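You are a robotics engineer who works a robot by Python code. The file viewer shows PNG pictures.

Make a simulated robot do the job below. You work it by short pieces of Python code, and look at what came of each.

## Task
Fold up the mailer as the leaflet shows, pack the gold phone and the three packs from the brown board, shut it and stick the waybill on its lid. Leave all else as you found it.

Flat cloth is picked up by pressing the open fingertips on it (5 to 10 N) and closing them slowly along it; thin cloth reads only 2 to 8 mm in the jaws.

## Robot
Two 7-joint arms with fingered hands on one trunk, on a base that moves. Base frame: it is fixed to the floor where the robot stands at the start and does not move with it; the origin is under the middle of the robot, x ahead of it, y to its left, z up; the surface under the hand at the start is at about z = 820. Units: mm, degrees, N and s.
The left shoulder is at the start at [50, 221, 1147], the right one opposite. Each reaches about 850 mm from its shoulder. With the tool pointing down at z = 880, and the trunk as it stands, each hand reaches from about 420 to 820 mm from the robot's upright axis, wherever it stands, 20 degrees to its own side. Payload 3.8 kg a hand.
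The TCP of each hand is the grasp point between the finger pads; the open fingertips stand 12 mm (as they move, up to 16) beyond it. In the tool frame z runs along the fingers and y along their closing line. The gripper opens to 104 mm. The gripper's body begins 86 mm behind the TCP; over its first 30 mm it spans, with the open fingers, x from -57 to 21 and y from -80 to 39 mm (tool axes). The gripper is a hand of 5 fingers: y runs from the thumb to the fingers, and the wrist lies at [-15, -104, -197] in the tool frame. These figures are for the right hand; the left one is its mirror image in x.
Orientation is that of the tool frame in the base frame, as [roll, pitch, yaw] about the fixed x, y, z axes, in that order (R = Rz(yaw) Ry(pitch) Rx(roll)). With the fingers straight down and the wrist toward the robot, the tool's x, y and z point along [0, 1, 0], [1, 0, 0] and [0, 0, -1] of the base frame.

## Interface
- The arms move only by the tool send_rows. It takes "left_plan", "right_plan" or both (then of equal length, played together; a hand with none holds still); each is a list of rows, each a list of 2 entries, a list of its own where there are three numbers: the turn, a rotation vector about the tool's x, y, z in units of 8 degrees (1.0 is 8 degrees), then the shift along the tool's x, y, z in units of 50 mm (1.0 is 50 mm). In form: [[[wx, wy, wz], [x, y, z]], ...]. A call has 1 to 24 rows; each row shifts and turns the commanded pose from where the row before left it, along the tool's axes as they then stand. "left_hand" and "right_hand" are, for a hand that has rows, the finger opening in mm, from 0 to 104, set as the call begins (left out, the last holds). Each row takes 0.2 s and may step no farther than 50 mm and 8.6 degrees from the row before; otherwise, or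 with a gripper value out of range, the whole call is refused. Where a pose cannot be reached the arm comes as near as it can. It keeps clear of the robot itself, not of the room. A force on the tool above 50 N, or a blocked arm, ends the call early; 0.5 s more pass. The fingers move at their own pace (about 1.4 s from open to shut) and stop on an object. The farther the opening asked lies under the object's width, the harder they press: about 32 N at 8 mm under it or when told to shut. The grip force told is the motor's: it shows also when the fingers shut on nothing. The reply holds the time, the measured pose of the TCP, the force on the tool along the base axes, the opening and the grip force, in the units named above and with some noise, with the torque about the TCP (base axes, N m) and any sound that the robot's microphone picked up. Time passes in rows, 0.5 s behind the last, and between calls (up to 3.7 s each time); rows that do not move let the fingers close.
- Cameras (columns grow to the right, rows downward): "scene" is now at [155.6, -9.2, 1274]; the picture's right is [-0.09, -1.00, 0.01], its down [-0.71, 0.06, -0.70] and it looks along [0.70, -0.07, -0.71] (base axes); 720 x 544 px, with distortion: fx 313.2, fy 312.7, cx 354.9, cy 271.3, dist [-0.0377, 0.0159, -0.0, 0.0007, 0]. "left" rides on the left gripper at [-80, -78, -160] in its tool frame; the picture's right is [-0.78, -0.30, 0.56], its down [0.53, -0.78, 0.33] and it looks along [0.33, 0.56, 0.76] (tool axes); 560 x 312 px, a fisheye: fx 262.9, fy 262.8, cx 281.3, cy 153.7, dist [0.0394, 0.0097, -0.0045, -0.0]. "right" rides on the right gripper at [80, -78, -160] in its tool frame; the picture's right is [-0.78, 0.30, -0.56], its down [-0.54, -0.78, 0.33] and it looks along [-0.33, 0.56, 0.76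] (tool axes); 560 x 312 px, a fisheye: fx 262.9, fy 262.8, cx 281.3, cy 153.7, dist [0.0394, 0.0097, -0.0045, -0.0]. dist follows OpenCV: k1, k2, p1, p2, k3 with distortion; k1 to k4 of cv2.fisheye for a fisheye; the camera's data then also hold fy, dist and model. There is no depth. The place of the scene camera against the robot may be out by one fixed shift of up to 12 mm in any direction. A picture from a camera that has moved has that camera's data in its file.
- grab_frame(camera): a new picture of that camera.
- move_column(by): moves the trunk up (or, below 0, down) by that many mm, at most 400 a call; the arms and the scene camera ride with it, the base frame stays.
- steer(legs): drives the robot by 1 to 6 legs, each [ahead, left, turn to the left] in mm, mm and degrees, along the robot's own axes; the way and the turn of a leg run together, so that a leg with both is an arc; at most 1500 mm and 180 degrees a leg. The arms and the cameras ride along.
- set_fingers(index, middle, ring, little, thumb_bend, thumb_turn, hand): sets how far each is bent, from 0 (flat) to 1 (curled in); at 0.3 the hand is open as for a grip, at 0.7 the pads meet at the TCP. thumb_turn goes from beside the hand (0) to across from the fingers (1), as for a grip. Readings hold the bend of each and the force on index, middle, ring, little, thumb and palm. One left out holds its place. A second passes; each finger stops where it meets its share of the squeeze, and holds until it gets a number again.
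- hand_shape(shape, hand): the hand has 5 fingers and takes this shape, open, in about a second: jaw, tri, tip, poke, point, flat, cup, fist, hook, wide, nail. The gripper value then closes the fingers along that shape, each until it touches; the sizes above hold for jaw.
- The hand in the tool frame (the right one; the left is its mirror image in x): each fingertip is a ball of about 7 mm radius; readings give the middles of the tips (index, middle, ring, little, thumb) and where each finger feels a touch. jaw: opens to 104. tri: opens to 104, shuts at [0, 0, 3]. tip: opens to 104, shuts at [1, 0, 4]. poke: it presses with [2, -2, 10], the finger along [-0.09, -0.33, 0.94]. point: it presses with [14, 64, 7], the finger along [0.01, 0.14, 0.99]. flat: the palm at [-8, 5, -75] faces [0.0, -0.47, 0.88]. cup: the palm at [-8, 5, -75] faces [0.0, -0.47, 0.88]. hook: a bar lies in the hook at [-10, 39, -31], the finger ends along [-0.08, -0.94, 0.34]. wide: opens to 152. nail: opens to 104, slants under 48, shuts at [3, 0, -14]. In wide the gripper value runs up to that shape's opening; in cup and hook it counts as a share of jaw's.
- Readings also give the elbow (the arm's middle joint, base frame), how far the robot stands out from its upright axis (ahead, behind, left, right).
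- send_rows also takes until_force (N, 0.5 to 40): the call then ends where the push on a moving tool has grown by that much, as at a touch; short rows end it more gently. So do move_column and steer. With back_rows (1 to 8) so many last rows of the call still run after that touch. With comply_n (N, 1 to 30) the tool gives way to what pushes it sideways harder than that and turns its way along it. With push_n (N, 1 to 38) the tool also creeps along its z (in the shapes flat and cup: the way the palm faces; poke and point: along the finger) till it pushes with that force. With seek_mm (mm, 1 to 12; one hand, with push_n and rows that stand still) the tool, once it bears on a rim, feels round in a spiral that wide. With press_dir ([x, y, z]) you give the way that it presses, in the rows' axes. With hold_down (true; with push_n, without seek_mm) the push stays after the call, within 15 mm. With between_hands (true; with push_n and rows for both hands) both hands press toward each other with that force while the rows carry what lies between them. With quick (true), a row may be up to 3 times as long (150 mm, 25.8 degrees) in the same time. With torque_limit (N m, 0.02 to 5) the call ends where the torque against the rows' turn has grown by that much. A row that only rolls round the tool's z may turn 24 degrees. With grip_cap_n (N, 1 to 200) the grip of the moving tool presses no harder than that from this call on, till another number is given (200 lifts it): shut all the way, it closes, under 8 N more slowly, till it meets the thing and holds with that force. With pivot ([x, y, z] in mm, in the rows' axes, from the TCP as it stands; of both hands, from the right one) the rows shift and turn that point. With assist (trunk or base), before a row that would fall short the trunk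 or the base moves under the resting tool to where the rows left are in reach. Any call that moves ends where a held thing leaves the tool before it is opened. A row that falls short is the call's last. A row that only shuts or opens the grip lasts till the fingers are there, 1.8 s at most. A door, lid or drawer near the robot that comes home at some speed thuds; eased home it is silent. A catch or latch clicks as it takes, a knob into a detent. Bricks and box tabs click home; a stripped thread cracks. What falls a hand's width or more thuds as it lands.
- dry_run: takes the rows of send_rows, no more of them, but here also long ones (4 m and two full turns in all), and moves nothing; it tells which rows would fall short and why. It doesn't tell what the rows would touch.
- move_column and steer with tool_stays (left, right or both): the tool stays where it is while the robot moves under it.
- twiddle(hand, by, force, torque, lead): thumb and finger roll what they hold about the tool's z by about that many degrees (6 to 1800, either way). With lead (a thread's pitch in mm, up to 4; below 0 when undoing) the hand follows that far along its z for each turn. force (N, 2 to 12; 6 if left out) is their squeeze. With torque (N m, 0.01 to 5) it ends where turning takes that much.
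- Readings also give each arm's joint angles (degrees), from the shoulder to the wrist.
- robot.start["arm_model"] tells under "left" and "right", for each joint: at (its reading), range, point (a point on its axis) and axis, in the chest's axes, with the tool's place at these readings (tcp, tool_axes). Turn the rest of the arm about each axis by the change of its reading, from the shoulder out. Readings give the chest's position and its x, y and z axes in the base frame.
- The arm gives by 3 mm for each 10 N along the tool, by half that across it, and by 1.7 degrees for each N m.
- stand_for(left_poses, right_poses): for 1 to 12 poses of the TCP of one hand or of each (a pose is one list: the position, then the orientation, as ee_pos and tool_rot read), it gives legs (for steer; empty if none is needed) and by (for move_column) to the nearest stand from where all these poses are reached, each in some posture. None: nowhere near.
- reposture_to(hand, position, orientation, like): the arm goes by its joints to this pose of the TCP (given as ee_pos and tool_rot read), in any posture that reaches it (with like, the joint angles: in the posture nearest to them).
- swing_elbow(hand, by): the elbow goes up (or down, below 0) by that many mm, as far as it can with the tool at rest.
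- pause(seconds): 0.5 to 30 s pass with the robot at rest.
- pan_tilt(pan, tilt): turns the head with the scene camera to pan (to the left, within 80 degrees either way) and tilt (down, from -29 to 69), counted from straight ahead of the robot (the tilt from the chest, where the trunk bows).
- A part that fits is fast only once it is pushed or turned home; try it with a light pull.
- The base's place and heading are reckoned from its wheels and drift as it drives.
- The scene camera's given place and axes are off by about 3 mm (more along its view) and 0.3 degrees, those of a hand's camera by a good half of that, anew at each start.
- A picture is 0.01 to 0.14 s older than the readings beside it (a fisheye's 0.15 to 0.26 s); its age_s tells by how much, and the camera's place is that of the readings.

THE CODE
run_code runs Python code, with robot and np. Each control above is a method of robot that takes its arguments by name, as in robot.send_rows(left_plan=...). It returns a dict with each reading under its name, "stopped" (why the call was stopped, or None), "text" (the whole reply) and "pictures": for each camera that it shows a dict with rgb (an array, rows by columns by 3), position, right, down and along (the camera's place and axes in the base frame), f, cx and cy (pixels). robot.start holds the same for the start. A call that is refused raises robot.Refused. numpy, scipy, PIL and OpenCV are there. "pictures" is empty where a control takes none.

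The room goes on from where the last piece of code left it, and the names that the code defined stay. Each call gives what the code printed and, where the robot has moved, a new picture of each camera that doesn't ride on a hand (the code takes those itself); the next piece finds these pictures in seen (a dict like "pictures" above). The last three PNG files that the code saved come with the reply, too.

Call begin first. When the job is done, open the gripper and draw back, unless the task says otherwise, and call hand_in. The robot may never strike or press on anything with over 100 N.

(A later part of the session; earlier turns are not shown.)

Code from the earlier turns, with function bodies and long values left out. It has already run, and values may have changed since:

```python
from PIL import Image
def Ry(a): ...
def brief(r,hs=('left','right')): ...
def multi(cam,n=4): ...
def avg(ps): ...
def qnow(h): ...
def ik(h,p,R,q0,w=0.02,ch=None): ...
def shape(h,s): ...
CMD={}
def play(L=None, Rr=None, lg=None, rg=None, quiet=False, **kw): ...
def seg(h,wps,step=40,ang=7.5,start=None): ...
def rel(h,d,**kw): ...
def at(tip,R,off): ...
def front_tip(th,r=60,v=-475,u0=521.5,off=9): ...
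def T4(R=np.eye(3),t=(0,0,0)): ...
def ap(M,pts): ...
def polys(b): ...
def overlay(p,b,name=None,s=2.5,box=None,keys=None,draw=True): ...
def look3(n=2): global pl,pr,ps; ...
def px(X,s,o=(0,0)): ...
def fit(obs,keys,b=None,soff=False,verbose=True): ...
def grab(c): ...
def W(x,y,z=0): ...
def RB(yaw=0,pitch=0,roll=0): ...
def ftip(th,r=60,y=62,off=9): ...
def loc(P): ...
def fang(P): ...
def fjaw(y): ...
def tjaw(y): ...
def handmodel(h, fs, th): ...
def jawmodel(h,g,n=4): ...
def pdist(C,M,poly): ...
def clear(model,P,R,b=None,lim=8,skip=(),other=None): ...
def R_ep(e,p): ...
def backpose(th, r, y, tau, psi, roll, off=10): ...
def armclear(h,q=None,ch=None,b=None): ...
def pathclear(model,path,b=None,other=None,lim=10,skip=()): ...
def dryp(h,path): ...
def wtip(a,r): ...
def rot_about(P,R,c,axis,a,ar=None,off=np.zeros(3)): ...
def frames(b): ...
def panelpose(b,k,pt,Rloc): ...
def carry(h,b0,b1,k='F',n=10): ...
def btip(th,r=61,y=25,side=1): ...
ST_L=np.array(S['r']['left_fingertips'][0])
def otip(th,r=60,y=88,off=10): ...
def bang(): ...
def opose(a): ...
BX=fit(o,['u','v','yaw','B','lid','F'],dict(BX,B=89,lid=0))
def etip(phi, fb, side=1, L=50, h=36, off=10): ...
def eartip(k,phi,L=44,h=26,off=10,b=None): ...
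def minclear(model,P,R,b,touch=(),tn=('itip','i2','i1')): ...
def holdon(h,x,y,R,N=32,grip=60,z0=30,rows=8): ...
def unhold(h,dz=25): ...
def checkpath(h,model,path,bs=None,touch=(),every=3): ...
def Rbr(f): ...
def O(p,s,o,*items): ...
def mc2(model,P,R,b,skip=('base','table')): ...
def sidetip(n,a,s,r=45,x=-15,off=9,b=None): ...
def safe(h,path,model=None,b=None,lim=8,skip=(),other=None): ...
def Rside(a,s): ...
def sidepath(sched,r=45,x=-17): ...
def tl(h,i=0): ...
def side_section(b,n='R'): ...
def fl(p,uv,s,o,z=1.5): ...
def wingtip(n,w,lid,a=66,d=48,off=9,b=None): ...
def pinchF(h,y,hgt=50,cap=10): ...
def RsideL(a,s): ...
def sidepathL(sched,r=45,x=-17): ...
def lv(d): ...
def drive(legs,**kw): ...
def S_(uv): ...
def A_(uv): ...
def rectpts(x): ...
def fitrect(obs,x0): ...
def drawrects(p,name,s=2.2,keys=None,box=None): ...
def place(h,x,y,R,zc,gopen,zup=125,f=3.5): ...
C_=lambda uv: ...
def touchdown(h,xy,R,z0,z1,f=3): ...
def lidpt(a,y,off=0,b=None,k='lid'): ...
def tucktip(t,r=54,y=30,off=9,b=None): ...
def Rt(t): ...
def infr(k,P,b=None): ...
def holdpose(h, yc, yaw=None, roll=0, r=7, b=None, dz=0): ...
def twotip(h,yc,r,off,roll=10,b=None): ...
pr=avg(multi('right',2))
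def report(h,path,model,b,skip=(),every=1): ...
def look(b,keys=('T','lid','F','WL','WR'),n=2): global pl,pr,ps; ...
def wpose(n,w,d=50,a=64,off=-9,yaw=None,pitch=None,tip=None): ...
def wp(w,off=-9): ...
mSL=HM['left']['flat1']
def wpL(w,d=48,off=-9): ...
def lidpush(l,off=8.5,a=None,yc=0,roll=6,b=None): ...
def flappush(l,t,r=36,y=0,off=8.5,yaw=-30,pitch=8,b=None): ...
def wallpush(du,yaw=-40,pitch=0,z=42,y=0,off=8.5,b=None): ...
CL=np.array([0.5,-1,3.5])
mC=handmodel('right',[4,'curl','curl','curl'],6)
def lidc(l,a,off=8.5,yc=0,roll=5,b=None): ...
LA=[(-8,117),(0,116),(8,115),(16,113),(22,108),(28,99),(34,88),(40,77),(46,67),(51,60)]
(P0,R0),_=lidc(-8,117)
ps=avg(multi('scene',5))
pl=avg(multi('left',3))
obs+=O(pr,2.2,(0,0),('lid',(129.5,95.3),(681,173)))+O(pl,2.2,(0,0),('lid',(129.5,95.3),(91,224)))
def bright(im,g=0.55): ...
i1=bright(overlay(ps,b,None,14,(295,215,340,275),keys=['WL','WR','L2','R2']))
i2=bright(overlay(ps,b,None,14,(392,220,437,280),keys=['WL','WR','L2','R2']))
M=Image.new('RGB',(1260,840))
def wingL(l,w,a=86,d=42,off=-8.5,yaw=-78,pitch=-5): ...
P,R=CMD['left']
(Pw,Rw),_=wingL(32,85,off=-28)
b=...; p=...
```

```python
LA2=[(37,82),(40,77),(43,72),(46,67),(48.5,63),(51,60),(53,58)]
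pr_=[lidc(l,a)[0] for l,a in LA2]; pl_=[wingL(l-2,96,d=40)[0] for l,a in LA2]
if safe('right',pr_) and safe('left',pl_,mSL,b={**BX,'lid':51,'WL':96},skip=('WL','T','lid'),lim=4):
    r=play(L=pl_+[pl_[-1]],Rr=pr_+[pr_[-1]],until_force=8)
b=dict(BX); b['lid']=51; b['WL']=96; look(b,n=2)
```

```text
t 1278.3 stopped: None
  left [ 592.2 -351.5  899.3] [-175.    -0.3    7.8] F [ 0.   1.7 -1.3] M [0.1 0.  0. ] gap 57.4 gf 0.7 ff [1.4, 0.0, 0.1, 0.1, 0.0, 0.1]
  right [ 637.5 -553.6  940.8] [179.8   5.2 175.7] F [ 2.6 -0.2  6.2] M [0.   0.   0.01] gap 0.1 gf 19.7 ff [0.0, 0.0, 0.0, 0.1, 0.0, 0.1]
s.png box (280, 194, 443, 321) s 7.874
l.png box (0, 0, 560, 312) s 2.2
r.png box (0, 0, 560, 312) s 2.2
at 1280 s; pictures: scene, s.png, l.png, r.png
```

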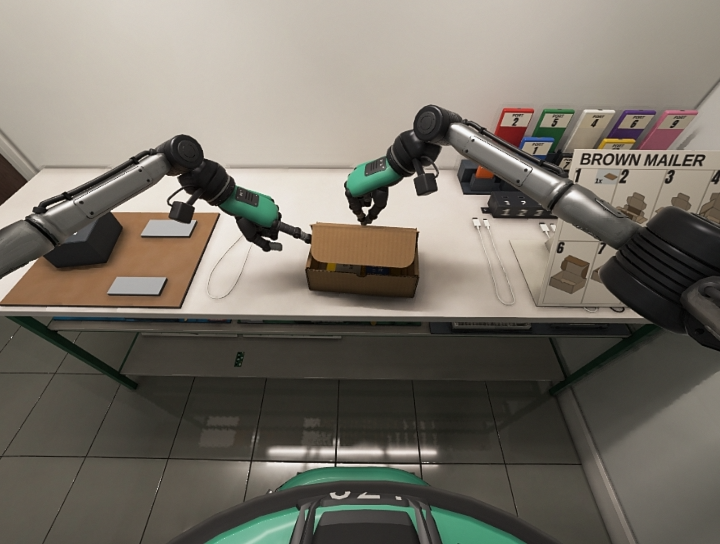

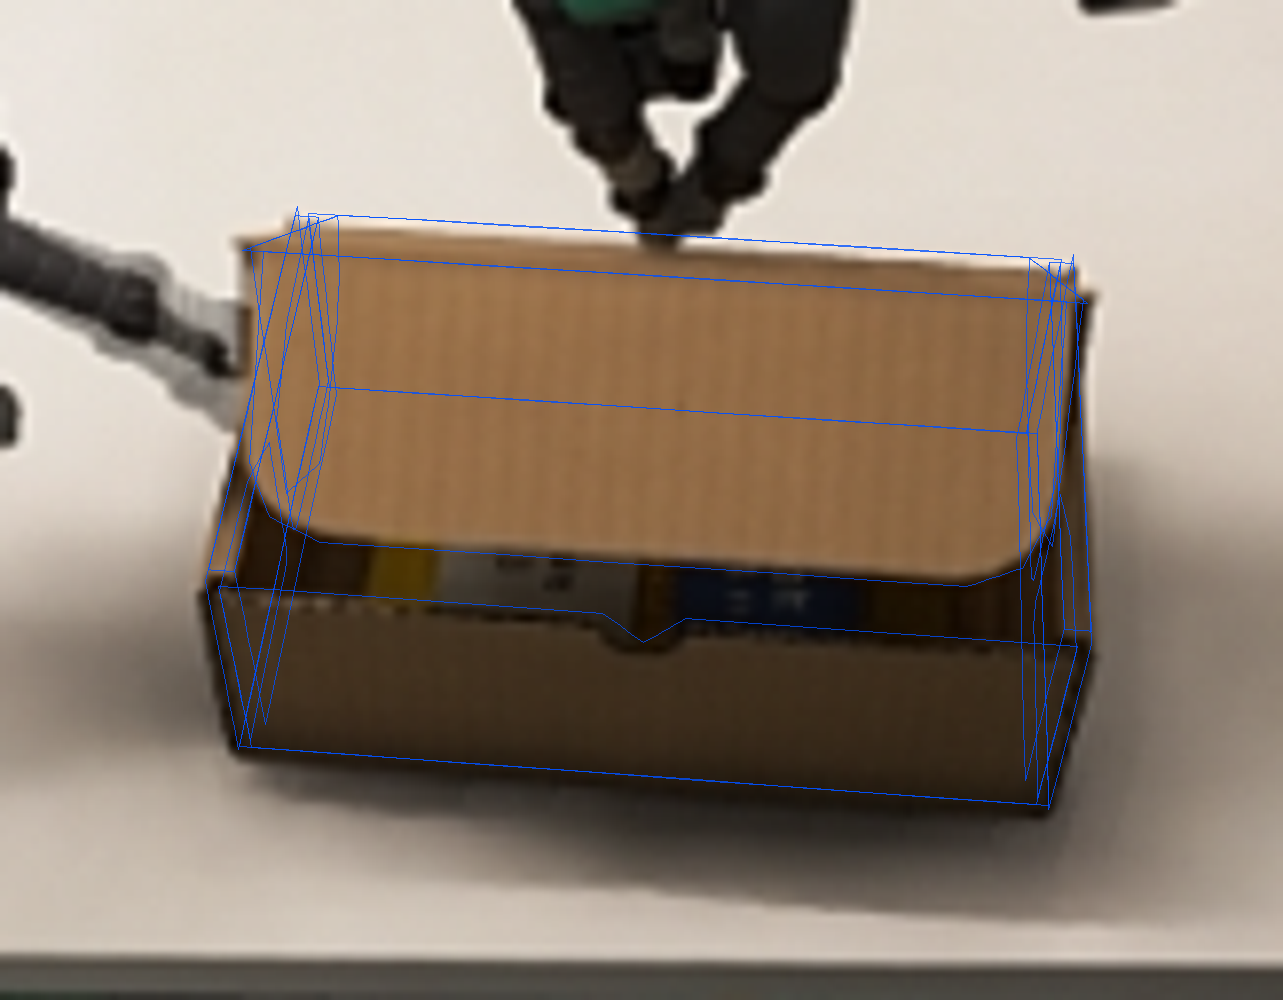

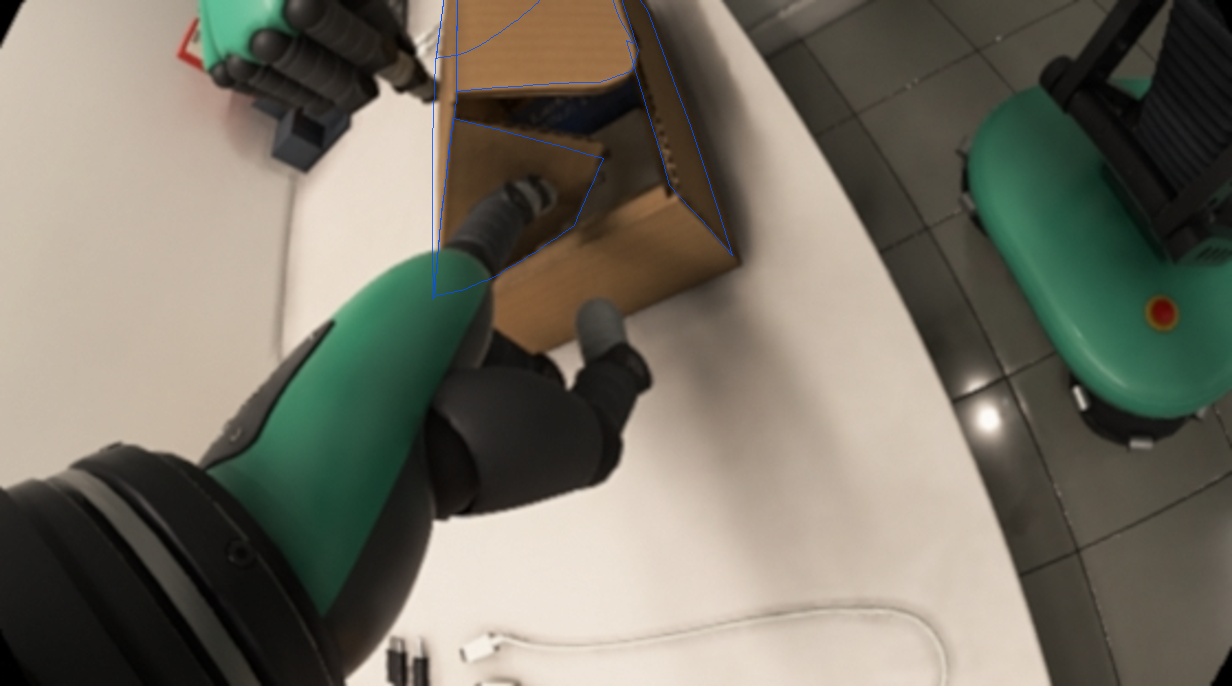

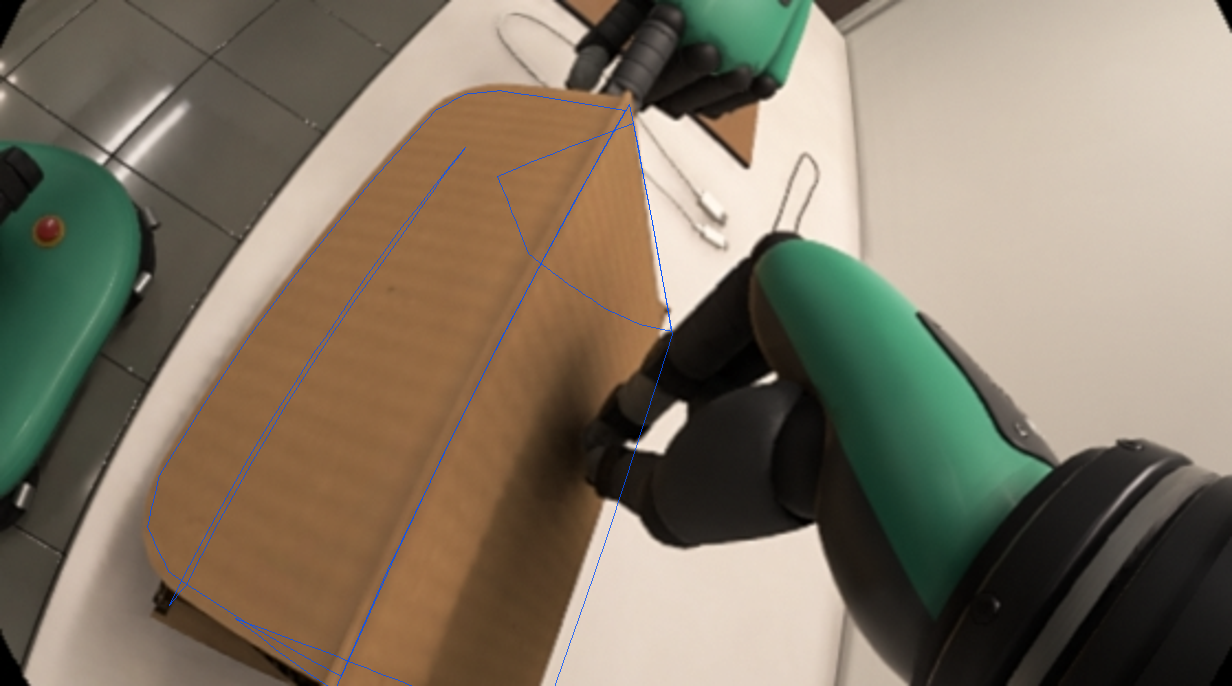

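```python
BX.update(lid=49.5,WL=88,u=611.5)
P,R=CMD['left']
(Pf,Rf),_=flappush(50,66,r=44,off=16,yaw=-30,pitch=3)
p=seg('left',[(P+[0,30,10],R),(P+[-75,25,25],RB(-55,-2)),(Pf+[-12,60,5],RB(-35,2)),(Pf,Rf)],step=28)
if safe('left',p[1:],mSL,other=(mC,*CMD['right'])): r=play(L=p+[p[-1]]); brief(r,('right',))
b=dict(BX); look(b,n=3)
i1=bright(overlay(ps,b,None,14,(295,220,340,280),keys=['WL','WR','L2','R2'],draw=False)); i2=bright(overlay(ps,b,None,14,(392,225,437,285),keys=['WL','WR','L2','R2'],draw=False))
M=Image.new('RGB',(1260,840)); M.paste(i1,(0,0)); M.paste(i2,(630,0)); M.save('b.png')
```

```text
CLEAR {'T': (6, 'itip', 4)}
s.png box (280, 195, 443, 321) s 7.937
l.png box (0, 0, 560, 312) s 2.2
r.png box (0, 0, 560, 312) s 2.2
at 1280 s; pictures: scene, l.png, r.png, b.png
```

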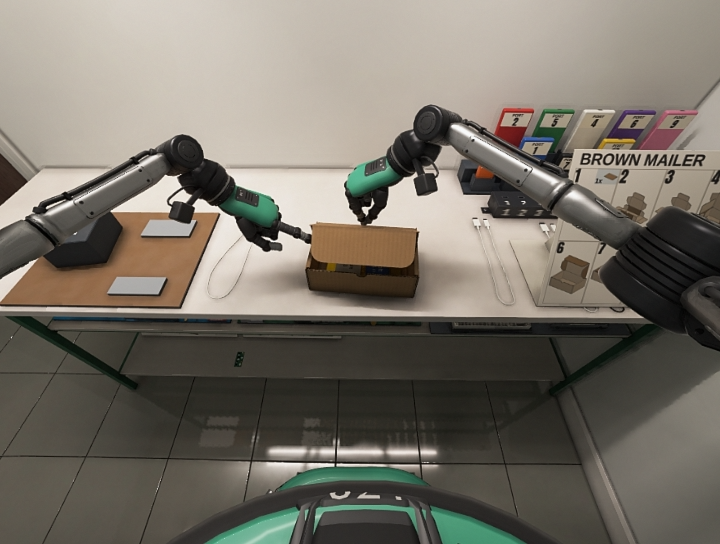

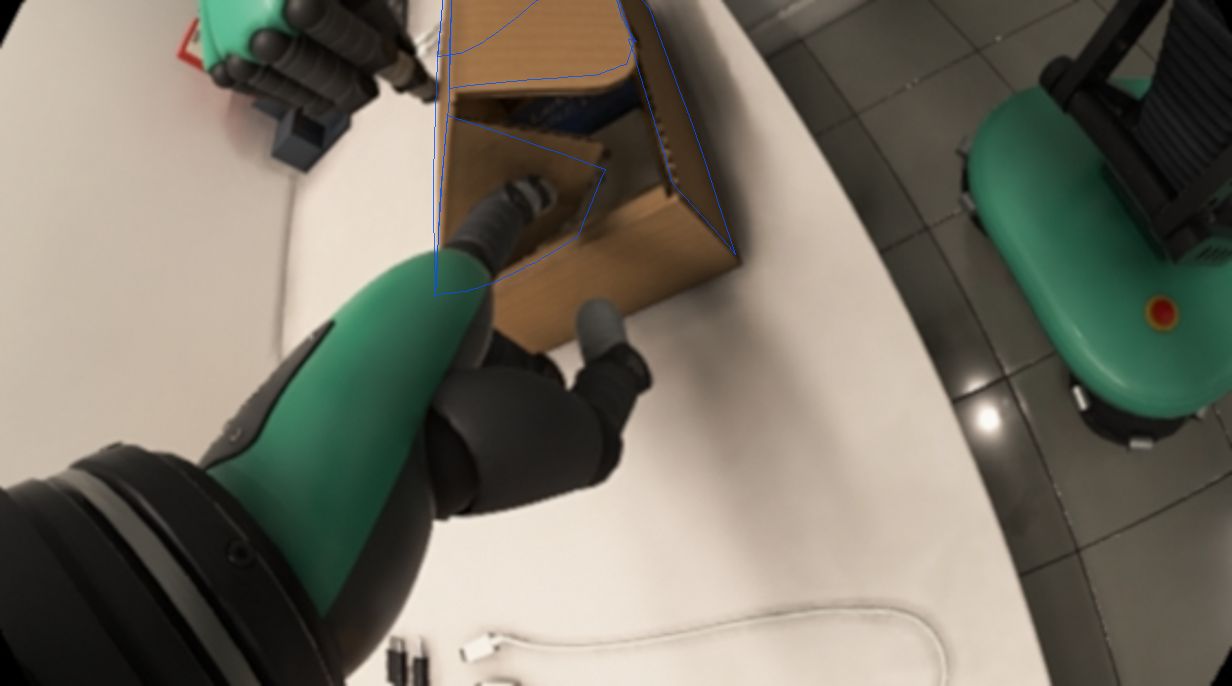

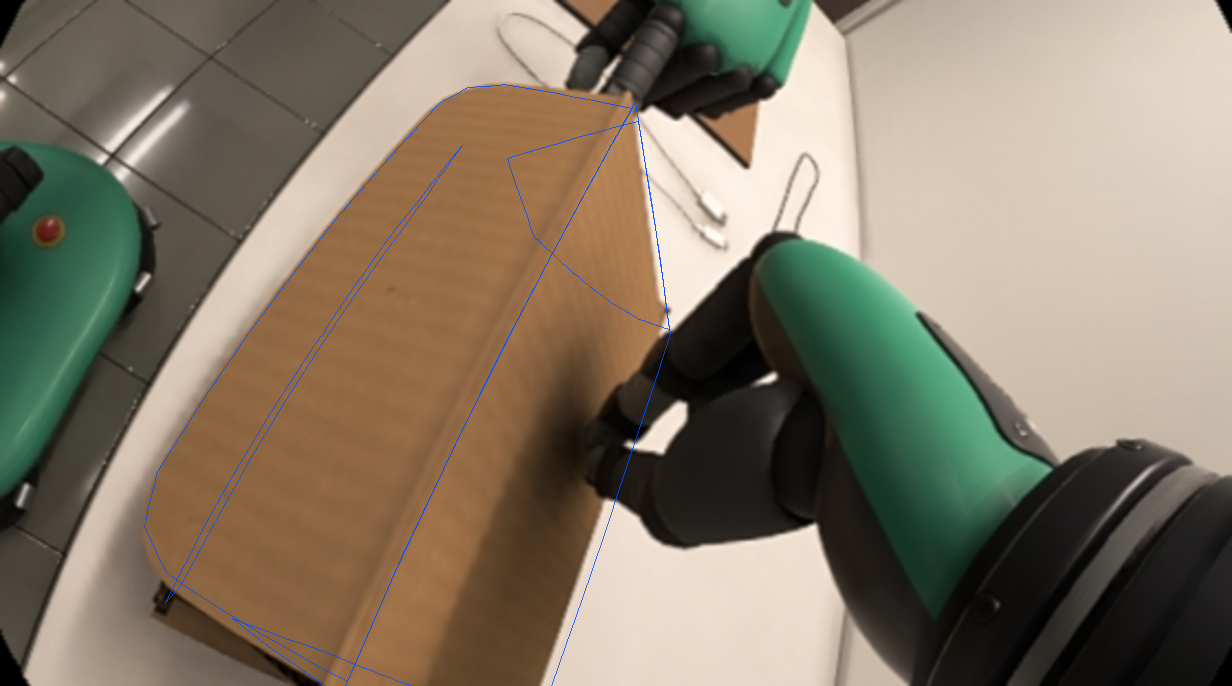

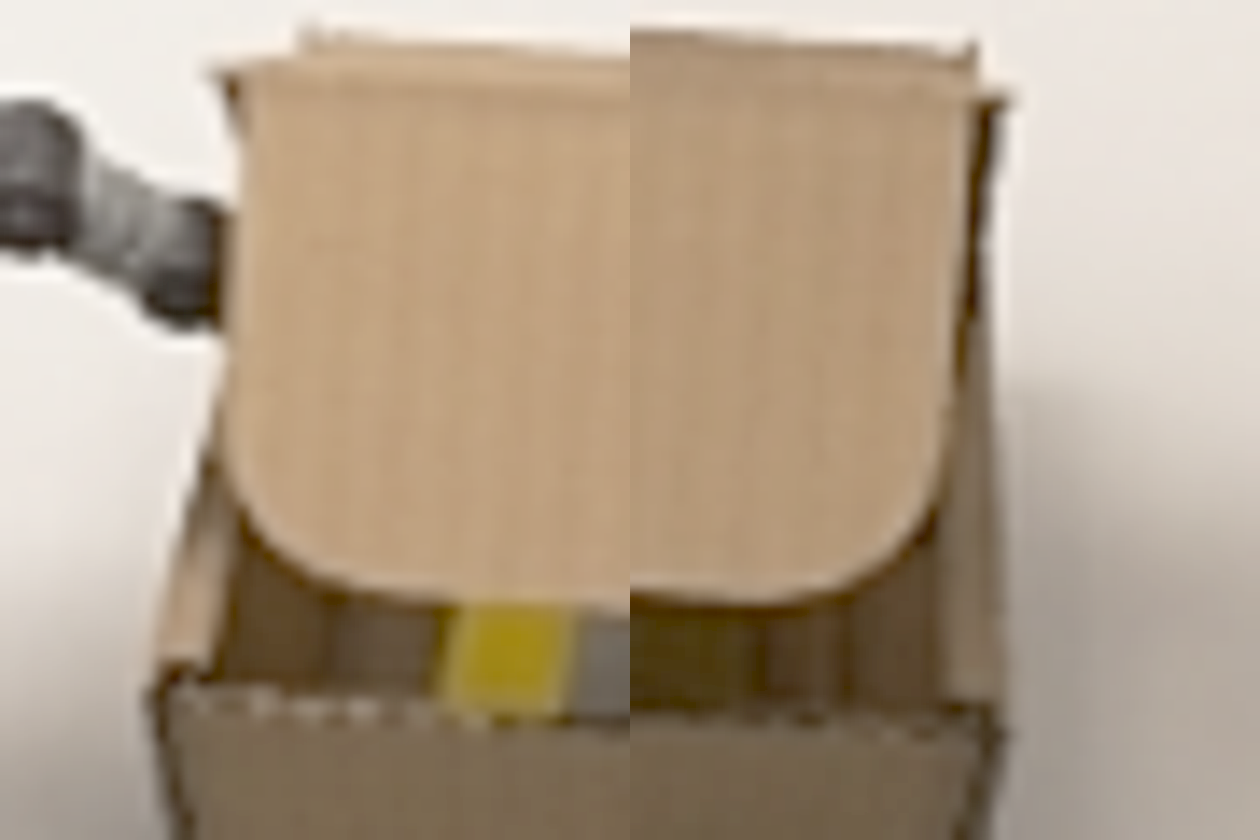

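```python
BX.update(lid=49,B=92)
p=seg('left',[(P+[0,34,10],R),(P+[-105,30,25],RB(-55,-2)),(Pf+[-18,60,5],RB(-35,2)),(Pf,Rf)],step=28)
if safe('left',p[1:],mSL,other=(mC,*CMD['right'])): r=play(L=p+[p[-1]]); brief(r,('right',))
b=dict(BX); look(b,n=3)
```

```text
t 1282.9 stopped: None
  left [ 459.3 -483.   943.2] [177.1   0.   55.7] F [-0.8  0.6  0.6] M [ 0.   -0.03  0.04] gap 52.5 gf 0.0 ff [0.0, 0.0, 0.0, 0.1, 0.0, 0.1]
t 1282.9 stopped: None
  right [ 637.7 -554.4  938.2] [180.    5.2 175.9] F [1.5 0.4 2.9] M [-0.01 -0.   -0.03] gap 0.1 gf 19.6 ff [0.1, 0.0, 0.0, 0.1, 0.0, 0.0]
s.png box (280, 194, 443, 321) s 7.874
l.png box (0, 0, 560, 312) s 2.2
r.png box (0, 0, 560, 312) s 2.2
at 1283 s; pictures: scene, s.png, l.png, r.png
```

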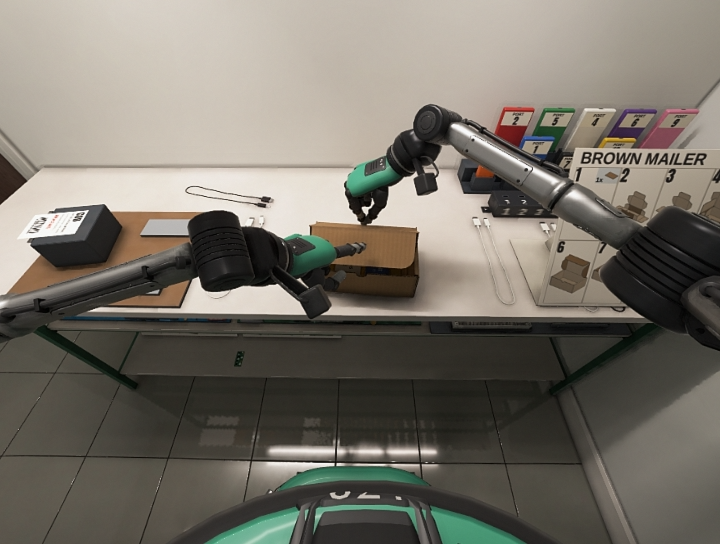

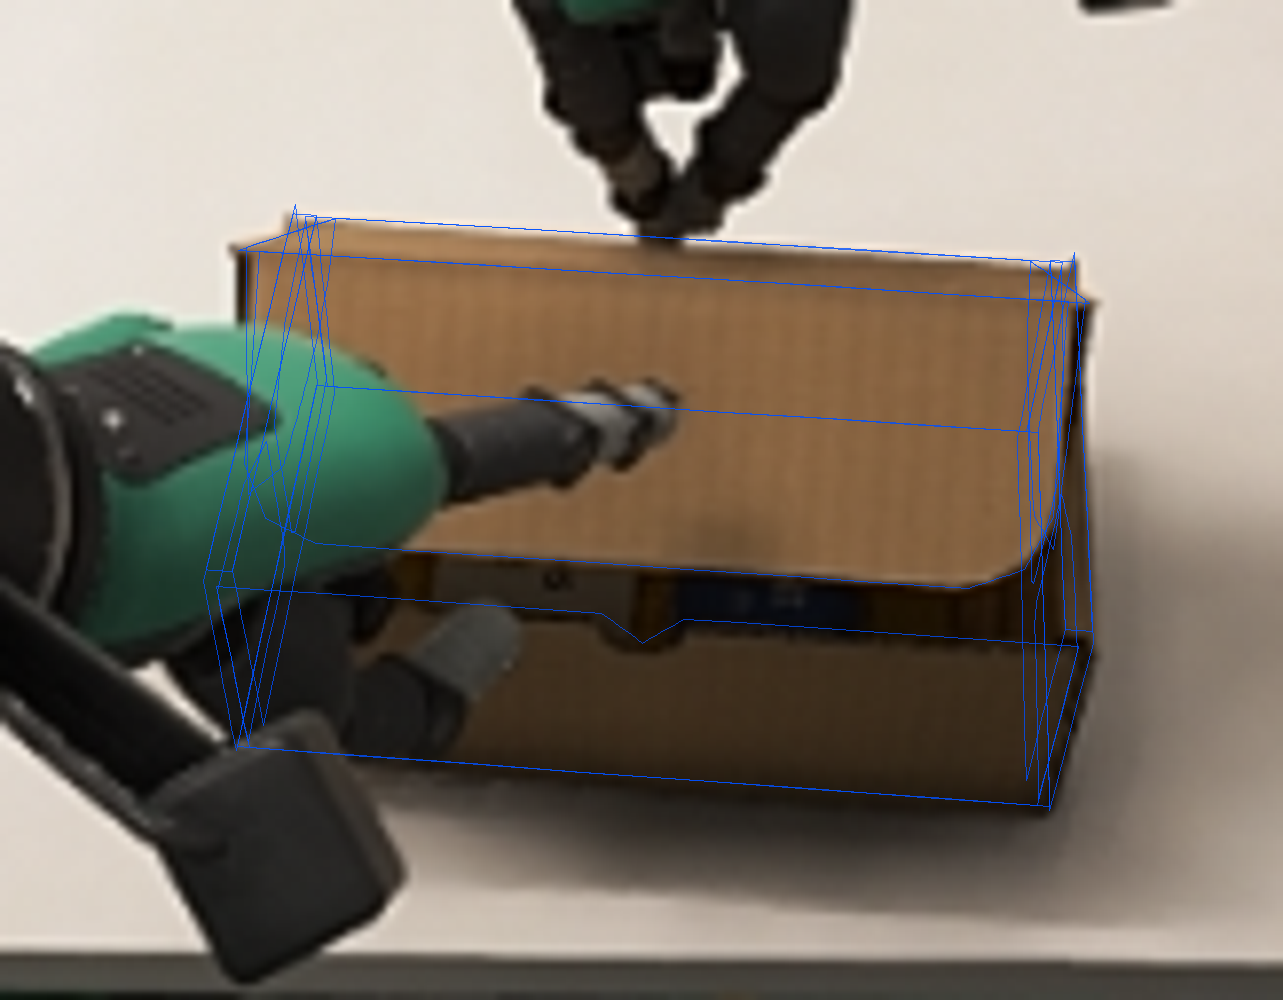

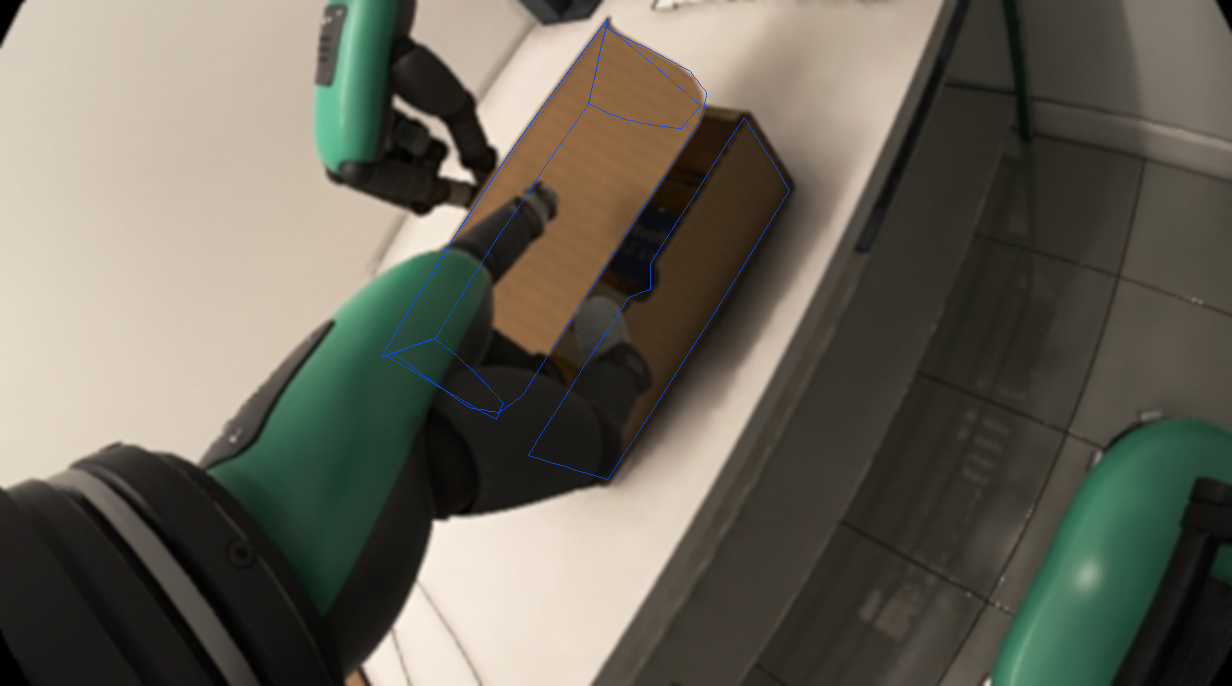

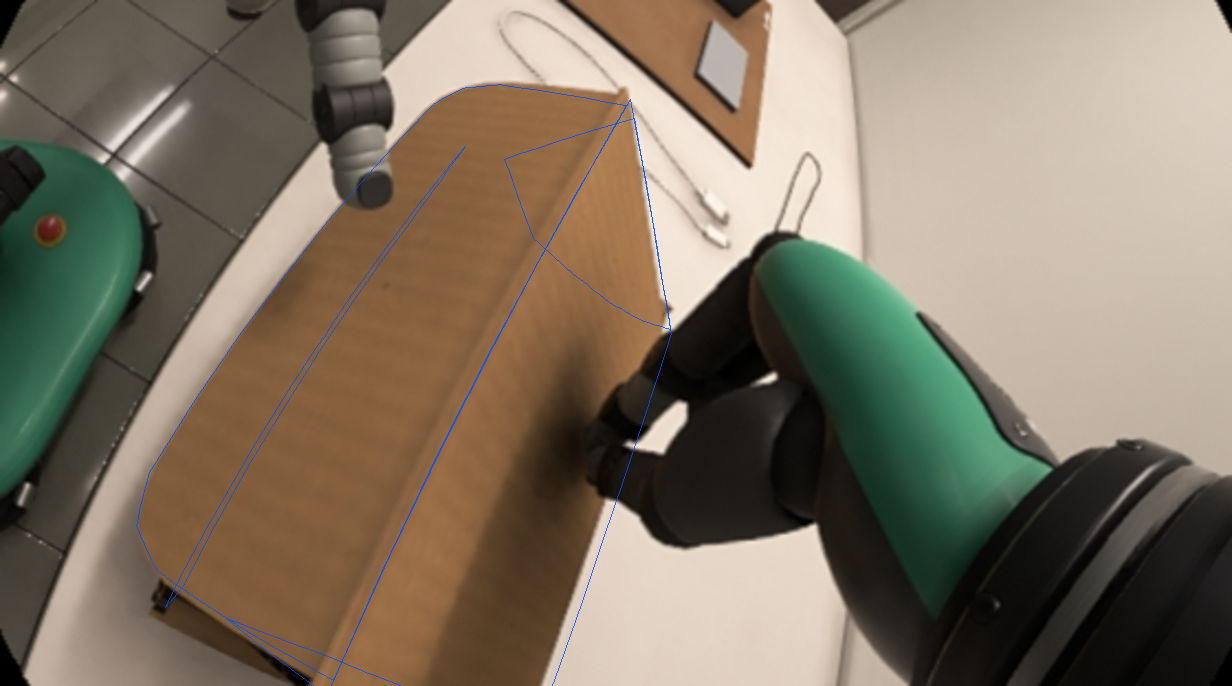

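```python
rel('left',[-15,10,10],step=15,quiet=True)
shape('left','tip'); r=play(L=[CMD['left']]*8,lg=0,grip_cap_n=20); print(np.array(r['left_fingertips']).round(1))
mCL=(mC[0]*[-1,1,1],mC[1],mC[2]); CLL=tl('left',0)
def flapc(l,t,r=38,y=0,off=8.5,yaw=-30,pitch=35,b=None):
    b=dict(b or BX); b['lid']=l
    tip,bb=tucktip(t,r,y,off,b); return at(tip,RB(yaw,pitch),CLL),bb
nt=[i for i,n in enumerate(mCL[2]) if n not in('itip','i2')]; mCL2=(mCL[0][nt],mCL[1][nt],[mCL[2][i] for i in nt])
for yaw,pitch in((-30,35),(-30,48),(-45,45)):
    q=qnow('left'); print(yaw,pitch)
    for l,t,rr in((49,72,40),(49,110,38),(58,110,37),(65,109,35)):
        (P,R),bb=flapc(l,t,rr,yaw=yaw,pitch=pitch); q,e,m=ik('left',P,R,q)
        print('  ',l,t,P.round(0),round(e),round(m),clear(mCL2,P,R,bb,lim=15,other=(mC,*lidc(l+2,58)[0])),clear(mCL,P,R,bb,lim=15).get('F'))
```

```text
left tip [0.32, 0.93, 0.96, 0.97, 0.33, 0.96] [[-0.2, 54.8, 2.9], [8.7, -4.5, -48.9], [24.8, -7.8, -56.5], [36.1, -8.5, -63.4], [-0.5, -57.0, 3.5]] None
t 1291.6 stopped: None
  left [ 445.6 -473.2  952.4] [177.1   0.   55.5] F [-0.1 -0.4 -0.2] M [ 0.01 -0.02 -0.03] gap 0.0 gf 0.1 ff [0.0, 0.0, 0.1, 0.0, 0.0, 0.1]
[[ -1.9   3.3   3.8]
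 [  9.3  -4.1 -46.4]
 [ 24.8  -7.  -54.9]
 [ 36.5  -7.2 -60.9]
 [ -0.1  -9.8   3.1]]
-30 35
   49 72 [ 534. -543.  961.] 0 22 {'T': ('ttip', -2)} None
   49 110 [ 552. -545.  943.] 0 27 {'lid': ('l1', -2), 'T': ('l1', -3)} None
   58 110 [ 546. -544.  924.] 0 28 {'lid': ('l1', -8), 'T': ('l1', -7)} None
   65 109 [ 543. -544.  910.] 0 29 {'F': ('ttip', 4), 'lid': ('r1', -6), 'T': ('l1', -8)} ('ttip', 4)
-30 48
   49 72 [ 534. -543.  960.] 0 24 {'T': ('ttip', -4)} None
   49 110 [ 552. -545.  941.] 0 30 {'lid': ('l0', 1), 'T': ('l0', 0)} None
   58 110 [ 546. -544.  923.] 0 32 {'F': ('t2', 14), 'lid': ('l0', -4), 'T': ('l0', -4)} ('t2', 14)
   65 109 [ 543. -544.  909.] 0 33 {'F': ('ttip', 3), 'lid': ('l1', -6), 'T': ('l1', -7)} ('ttip', 3)
-45 45
   49 72 [ 535. -543.  960.] 0 29 {'T': ('ttip', -4)} None
   49 110 [ 553. -544.  942.] 0 35 {'lid': ('l1', -8), 'T': ('l1', -8), 'other': ('l0', 'i0', 25)} None
   58 110 [ 547. -544.  923.] 0 37 {'F': ('t2', 14), 'lid': ('l1', -7), 'T': ('l1', -9), 'other': ('l0', 'i0', 26)} ('t2', 14)
   65 109 [ 544. -543.  910.] 0 38 {'F': ('t2', 2), 'lid': ('r1', -8), 'T': ('r1', -8), 'other': ('l0', 'i0', 26)} ('t2', 2)
at 1292 s; pictures: scene
```

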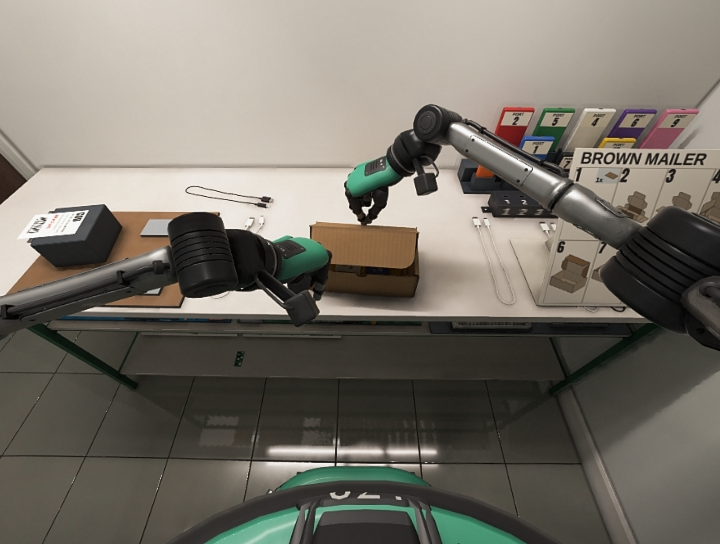

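```python
r=play(L=[CMD['left']]*3,lg=0,quiet=True); print(np.array(r['left_fingertips'])[[0,4]].round(1),r['left_gripper_force'])
CLL=(tl('left',0)+tl('left',4))/2
def flapc(l,t,r,R,y=0,off=8.5,b=None):
    b=dict(b or BX); b['lid']=l
    tip,bb=tucktip(t,r,y,off,b); return at(tip,R,CLL),bb
nt=[i for i,n in enumerate(mCL[2]) if n not in('itip','i2','ttip')]; mCL2=(mCL[0][nt],mCL[1][nt],[mCL[2][i] for i in nt])
cands={'a':RB(-8,50),'b':RB(-15,60),'c':RB(-90,0)@Ry(60),'d':RB(-90,15)@Ry(60),'e':RB(-90,-15)@Ry(60),'f':RB(-90,0)@Ry(72),'g':RB(-70,10)@Ry(62)}
for k,R in cands.items():
    q=qnow('left'); print(k,R[:,2].round(2),R[:,1].round(2))
    for l,t,rr in((49,72,40),(49,110,38),(65,109,35)):
        (P,R),bb=flapc(l,t,rr,R); q,e,m=ik('left',P,R,q)
        print('  ',l,t,round(e),round(m),clear(mCL2,P,R,bb,lim=15,other=(mC,*lidc(l+2,58)[0])),clear(mCL,P,R,bb,lim=15).get('F'))
```

```text
[[-2.2  2.2  4.1]
 [ 1.9 -5.5  1.9]] 19.9
a [ 0.75 -0.16 -0.64] [ 0.63 -0.14  0.77]
   49 72 0 25 {'T': ('t2', 0)} None
   49 110 0 30 {'lid': ('i1', 7), 'T': ('i1', -3)} None
   65 109 0 34 {'F': ('t2', 7), 'lid': ('i1', -1), 'T': ('i1', -8)} ('t2', 7)
b [ 0.82 -0.29 -0.5 ] [ 0.47 -0.17  0.87]
   49 72 0 29 {'T': ('t2', -2)} None
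   49 110 0 35 {'lid': ('i1', 12), 'T': ('i1', 2)} None
   65 109 0 39 {'F': ('t2', 5), 'lid': ('i1', 4), 'T': ('i1', -4)} ('t2', 5)
c [ 0.86 -0.06 -0.5 ] [-0.07 -1.    0.  ]
   49 72 0 21 {'T': ('i1', 0)} None
   49 110 0 27 {'T': ('t2', 4)} None
   65 109 0 29 {'F': ('i1', 5), 'T': ('t2', 4)} ('i1', 5)
d [ 0.85 -0.19 -0.48] [-0.07 -0.96  0.26]
   49 72 0 24 {'T': ('t2', 1)} None
   49 110 0 29 {'T': ('t2', 3)} None
   65 109 0 32 {'F': ('t2', 7), 'T': ('t2', 3)} ('t2', 7)
e [ 0.87  0.06 -0.48] [-0.07 -0.96 -0.26]
   49 72 0 21 {'T': ('i1', -4)} None
   49 110 0 27 {'T': ('i1', 4)} None
   65 109 0 28 {'F': ('i1', 0), 'lid': ('l0', 13), 'T': ('t2', 4)} ('i1', 0)
f [ 0.95 -0.07 -0.31] [-0.07 -1.    0.  ]
   49 72 0 22 {'T': ('i1', -1)} None
   49 110 0 28 {'T': ('t2', 4)} None
   65 109 0 31 {'F': ('i1', 3), 'T': ('t2', 4)} ('i1', 3)
g [ 0.87  0.16 -0.46] [ 0.27 -0.95  0.17]
   49 72 0 21 {'T': ('i1', -1)} None
   49 110 0 27 {'T': ('i1', -1)} None
   65 109 0 30 {'F': ('i1', 8), 'lid': ('r0', 10), 'T': ('i1', -1)} ('i1', 8)
at 1293 s; pictures: scene
```

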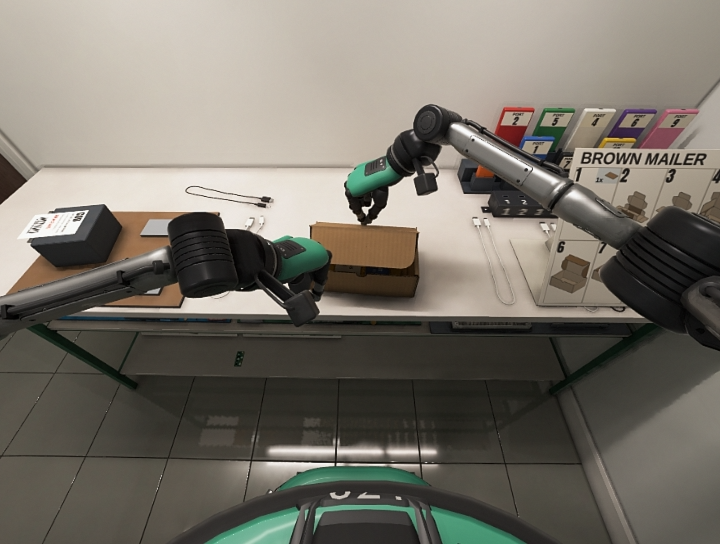

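```python
RF=RB(-90,10)@Ry(58)
(P0,_),_=flapc(49,66,41,RF,off=14)
p=seg('left',[(P0+[-30,25,8],RF),(P0,RF)],step=25)
ok=safe('left',p,mCL,other=(mC,*CMD['right']))
if ok:
    play(L=p,quiet=True)
    p=seg('left',[flapc(49,t,rr,RF)[0] for t,rr in((76,40),(84,40),(92,39.5),(100,39),(106,38.5),(109,38))],step=5)
    if safe('left',p): r=play(L=p+[p[-1]]); brief(r,('right',))
b=dict(BX); b['T']=107; look(b,n=1)
```

```text
t 1300.2 stopped: None
  left [ 549.  -550.1  945.9] [161.  -56.6  11.7] F [-3.2  0.4  1.8] M [-0.01 -0.03  0.01] gap 0.0 gf 20.4 ff [0.0, 0.0, 0.0, 0.0, 10.3, 0.0]
t 1300.2 stopped: None
  right [ 637.2 -554.3  938.1] [180.    5.2 175.9] F [1.8 0.4 0.6] M [ 0.01  0.   -0.01] gap 0.1 gf 20.0 ff [0.1, 0.0, 0.0, 0.0, 0.0, 0.0]
s.png box (280, 194, 443, 321) s 7.874
l.png box (0, 0, 560, 312) s 2.2
r.png box (0, 0, 560, 312) s 2.2
at 1302 s; pictures: scene, s.png, l.png, r.png
```

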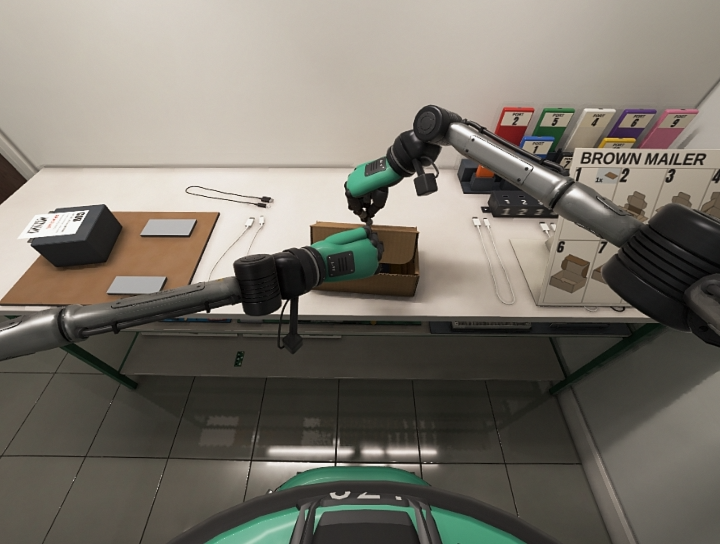

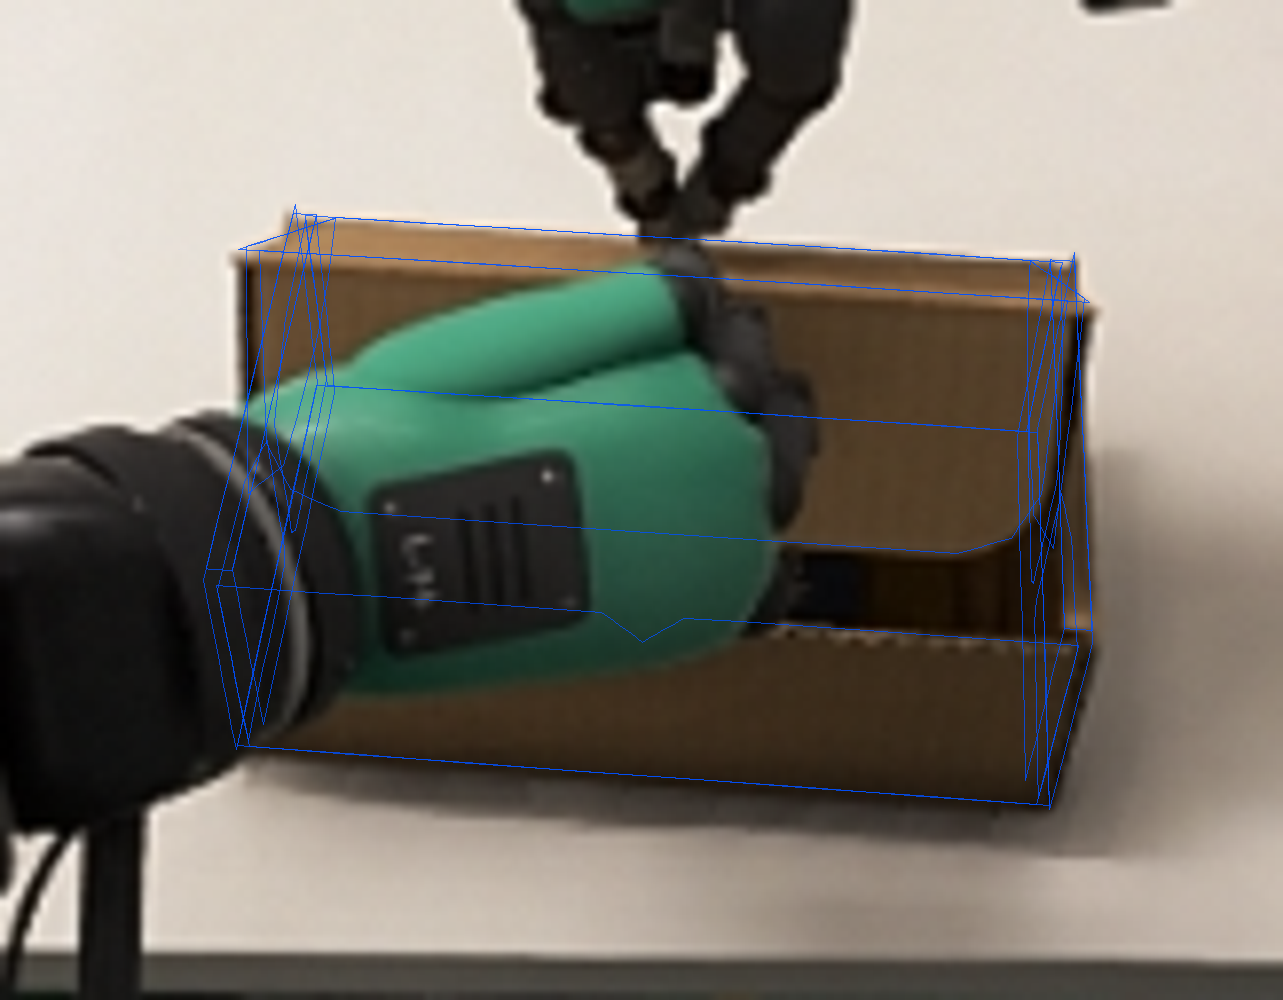

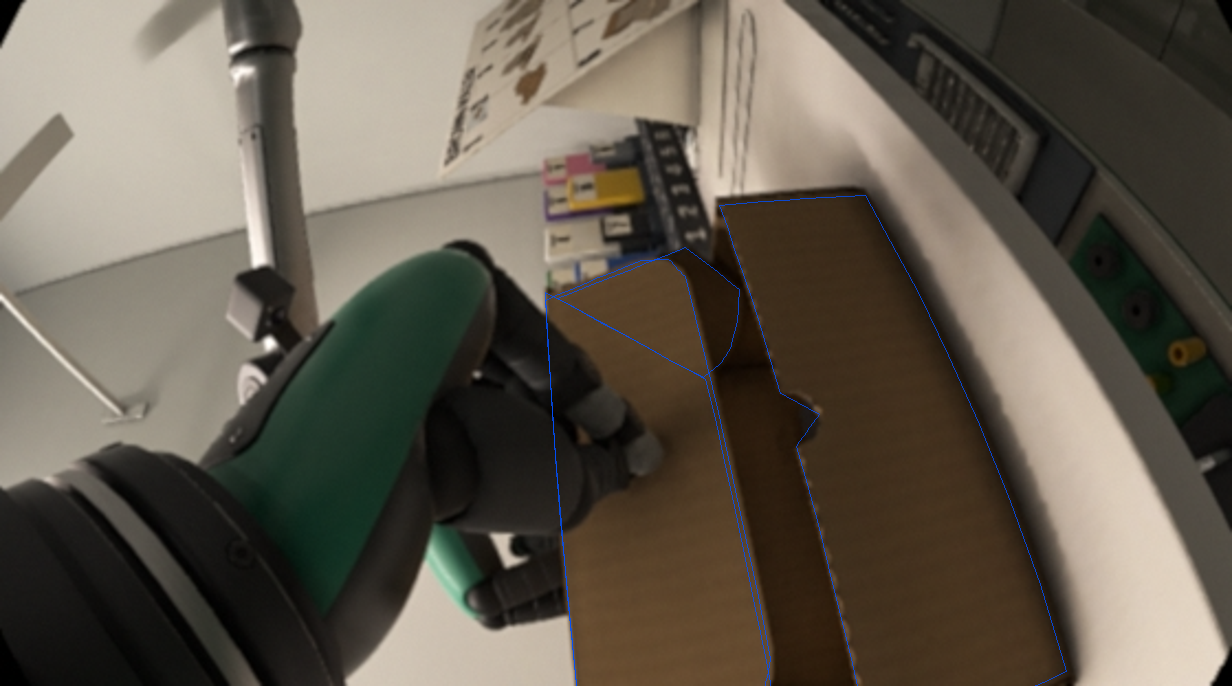

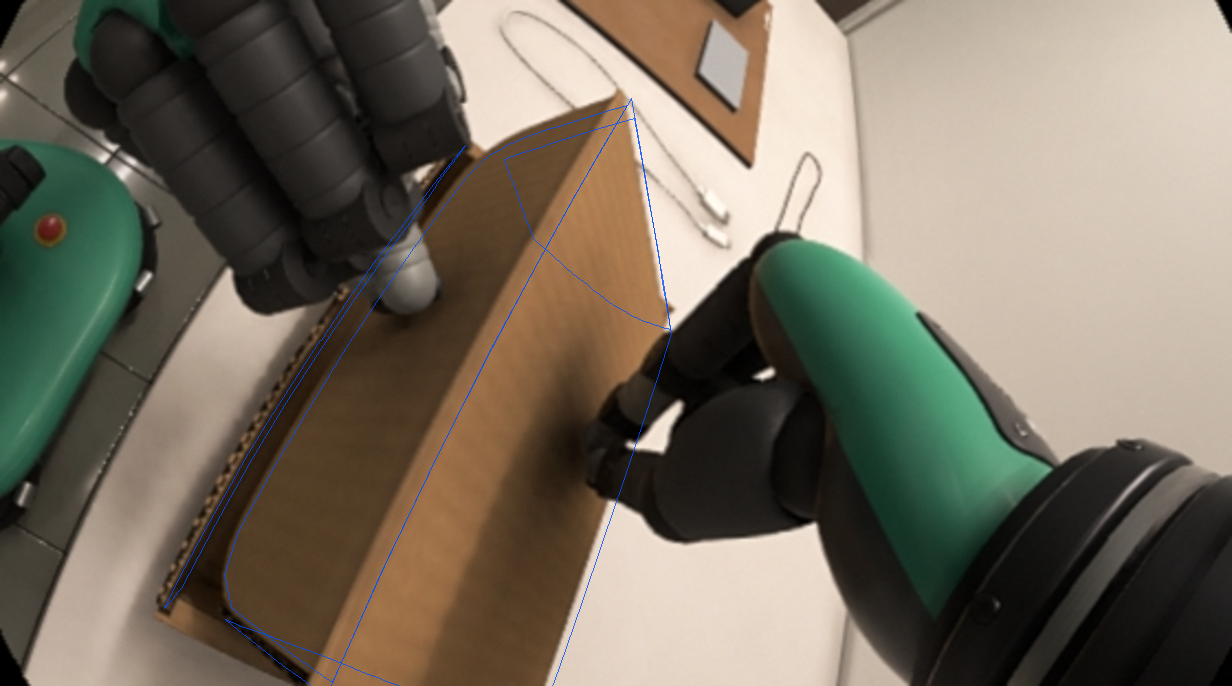

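```python
BX['u']=612.2
c0=infr('lid',CMD['right'][0]+CMD['right'][1]@CL); print('right cmd tip in lid',c0.round(1))
ls=[51,53,55,57,59,61,62.5,64]
pl_=[flapc(l,111.5,np.interp(l,[49,64],[38,36.5]),RF)[0] for l in ls]
pr_=[lidc(l,c0[0]-0.1*(l-49),off=-c0[2])[0] for l in ls]
for l in (57,59,61,64):
    bb={**BX,'lid':l,'T':109}; print(l,loc(ap(frames(bb)['T'],[(65,0,-1.5)])[0]).round(1),clear(mCL,*flapc(l,111.5,37,RF)[0],bb,lim=12).get('F'))
if safe('right',pr_) and safe('left',pl_):
    r=play(L=pl_+[pl_[-1]],Rr=pr_+[pr_[-1]],until_force=7)
b=dict(BX); b['T']=109; b['lid']=64; look(b,n=1)
```

```text
right cmd tip in lid [56.3  0.1 -7.6]
57 [-61.7   0.   73.9] None
59 [-61.7   0.   69.5] None
61 [-61.6   0.   65.1] None
64 [-61.2   0.   58.5] ('t2', 8)
t 1306.5 stopped: None
  left [ 544.  -549.   914.1] [161.2 -56.7  11.5] F [-4.1  0.1 -0.4] M [ 0.02 -0.07 -0.01] gap 0.0 gf 20.1 ff [0.0, 0.0, 0.1, 0.0, 0.0, 0.1]
  right [ 631.2 -553.6  928. ] [180.    5.2 175.9] F [ 1.9 -1.   3.9] M [-0.02  0.03  0.03] gap 0.1 gf 20.0 ff [12.0, 0.0, 0.0, 0.0, 0.0, 0.0]
s.png box (280, 194, 443, 320) s 7.937
l.png box (0, 0, 560, 312) s 2.2
r.png box (0, 0, 560, 312) s 2.2
at 1308 s; pictures: scene, s.png, l.png, r.png
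```

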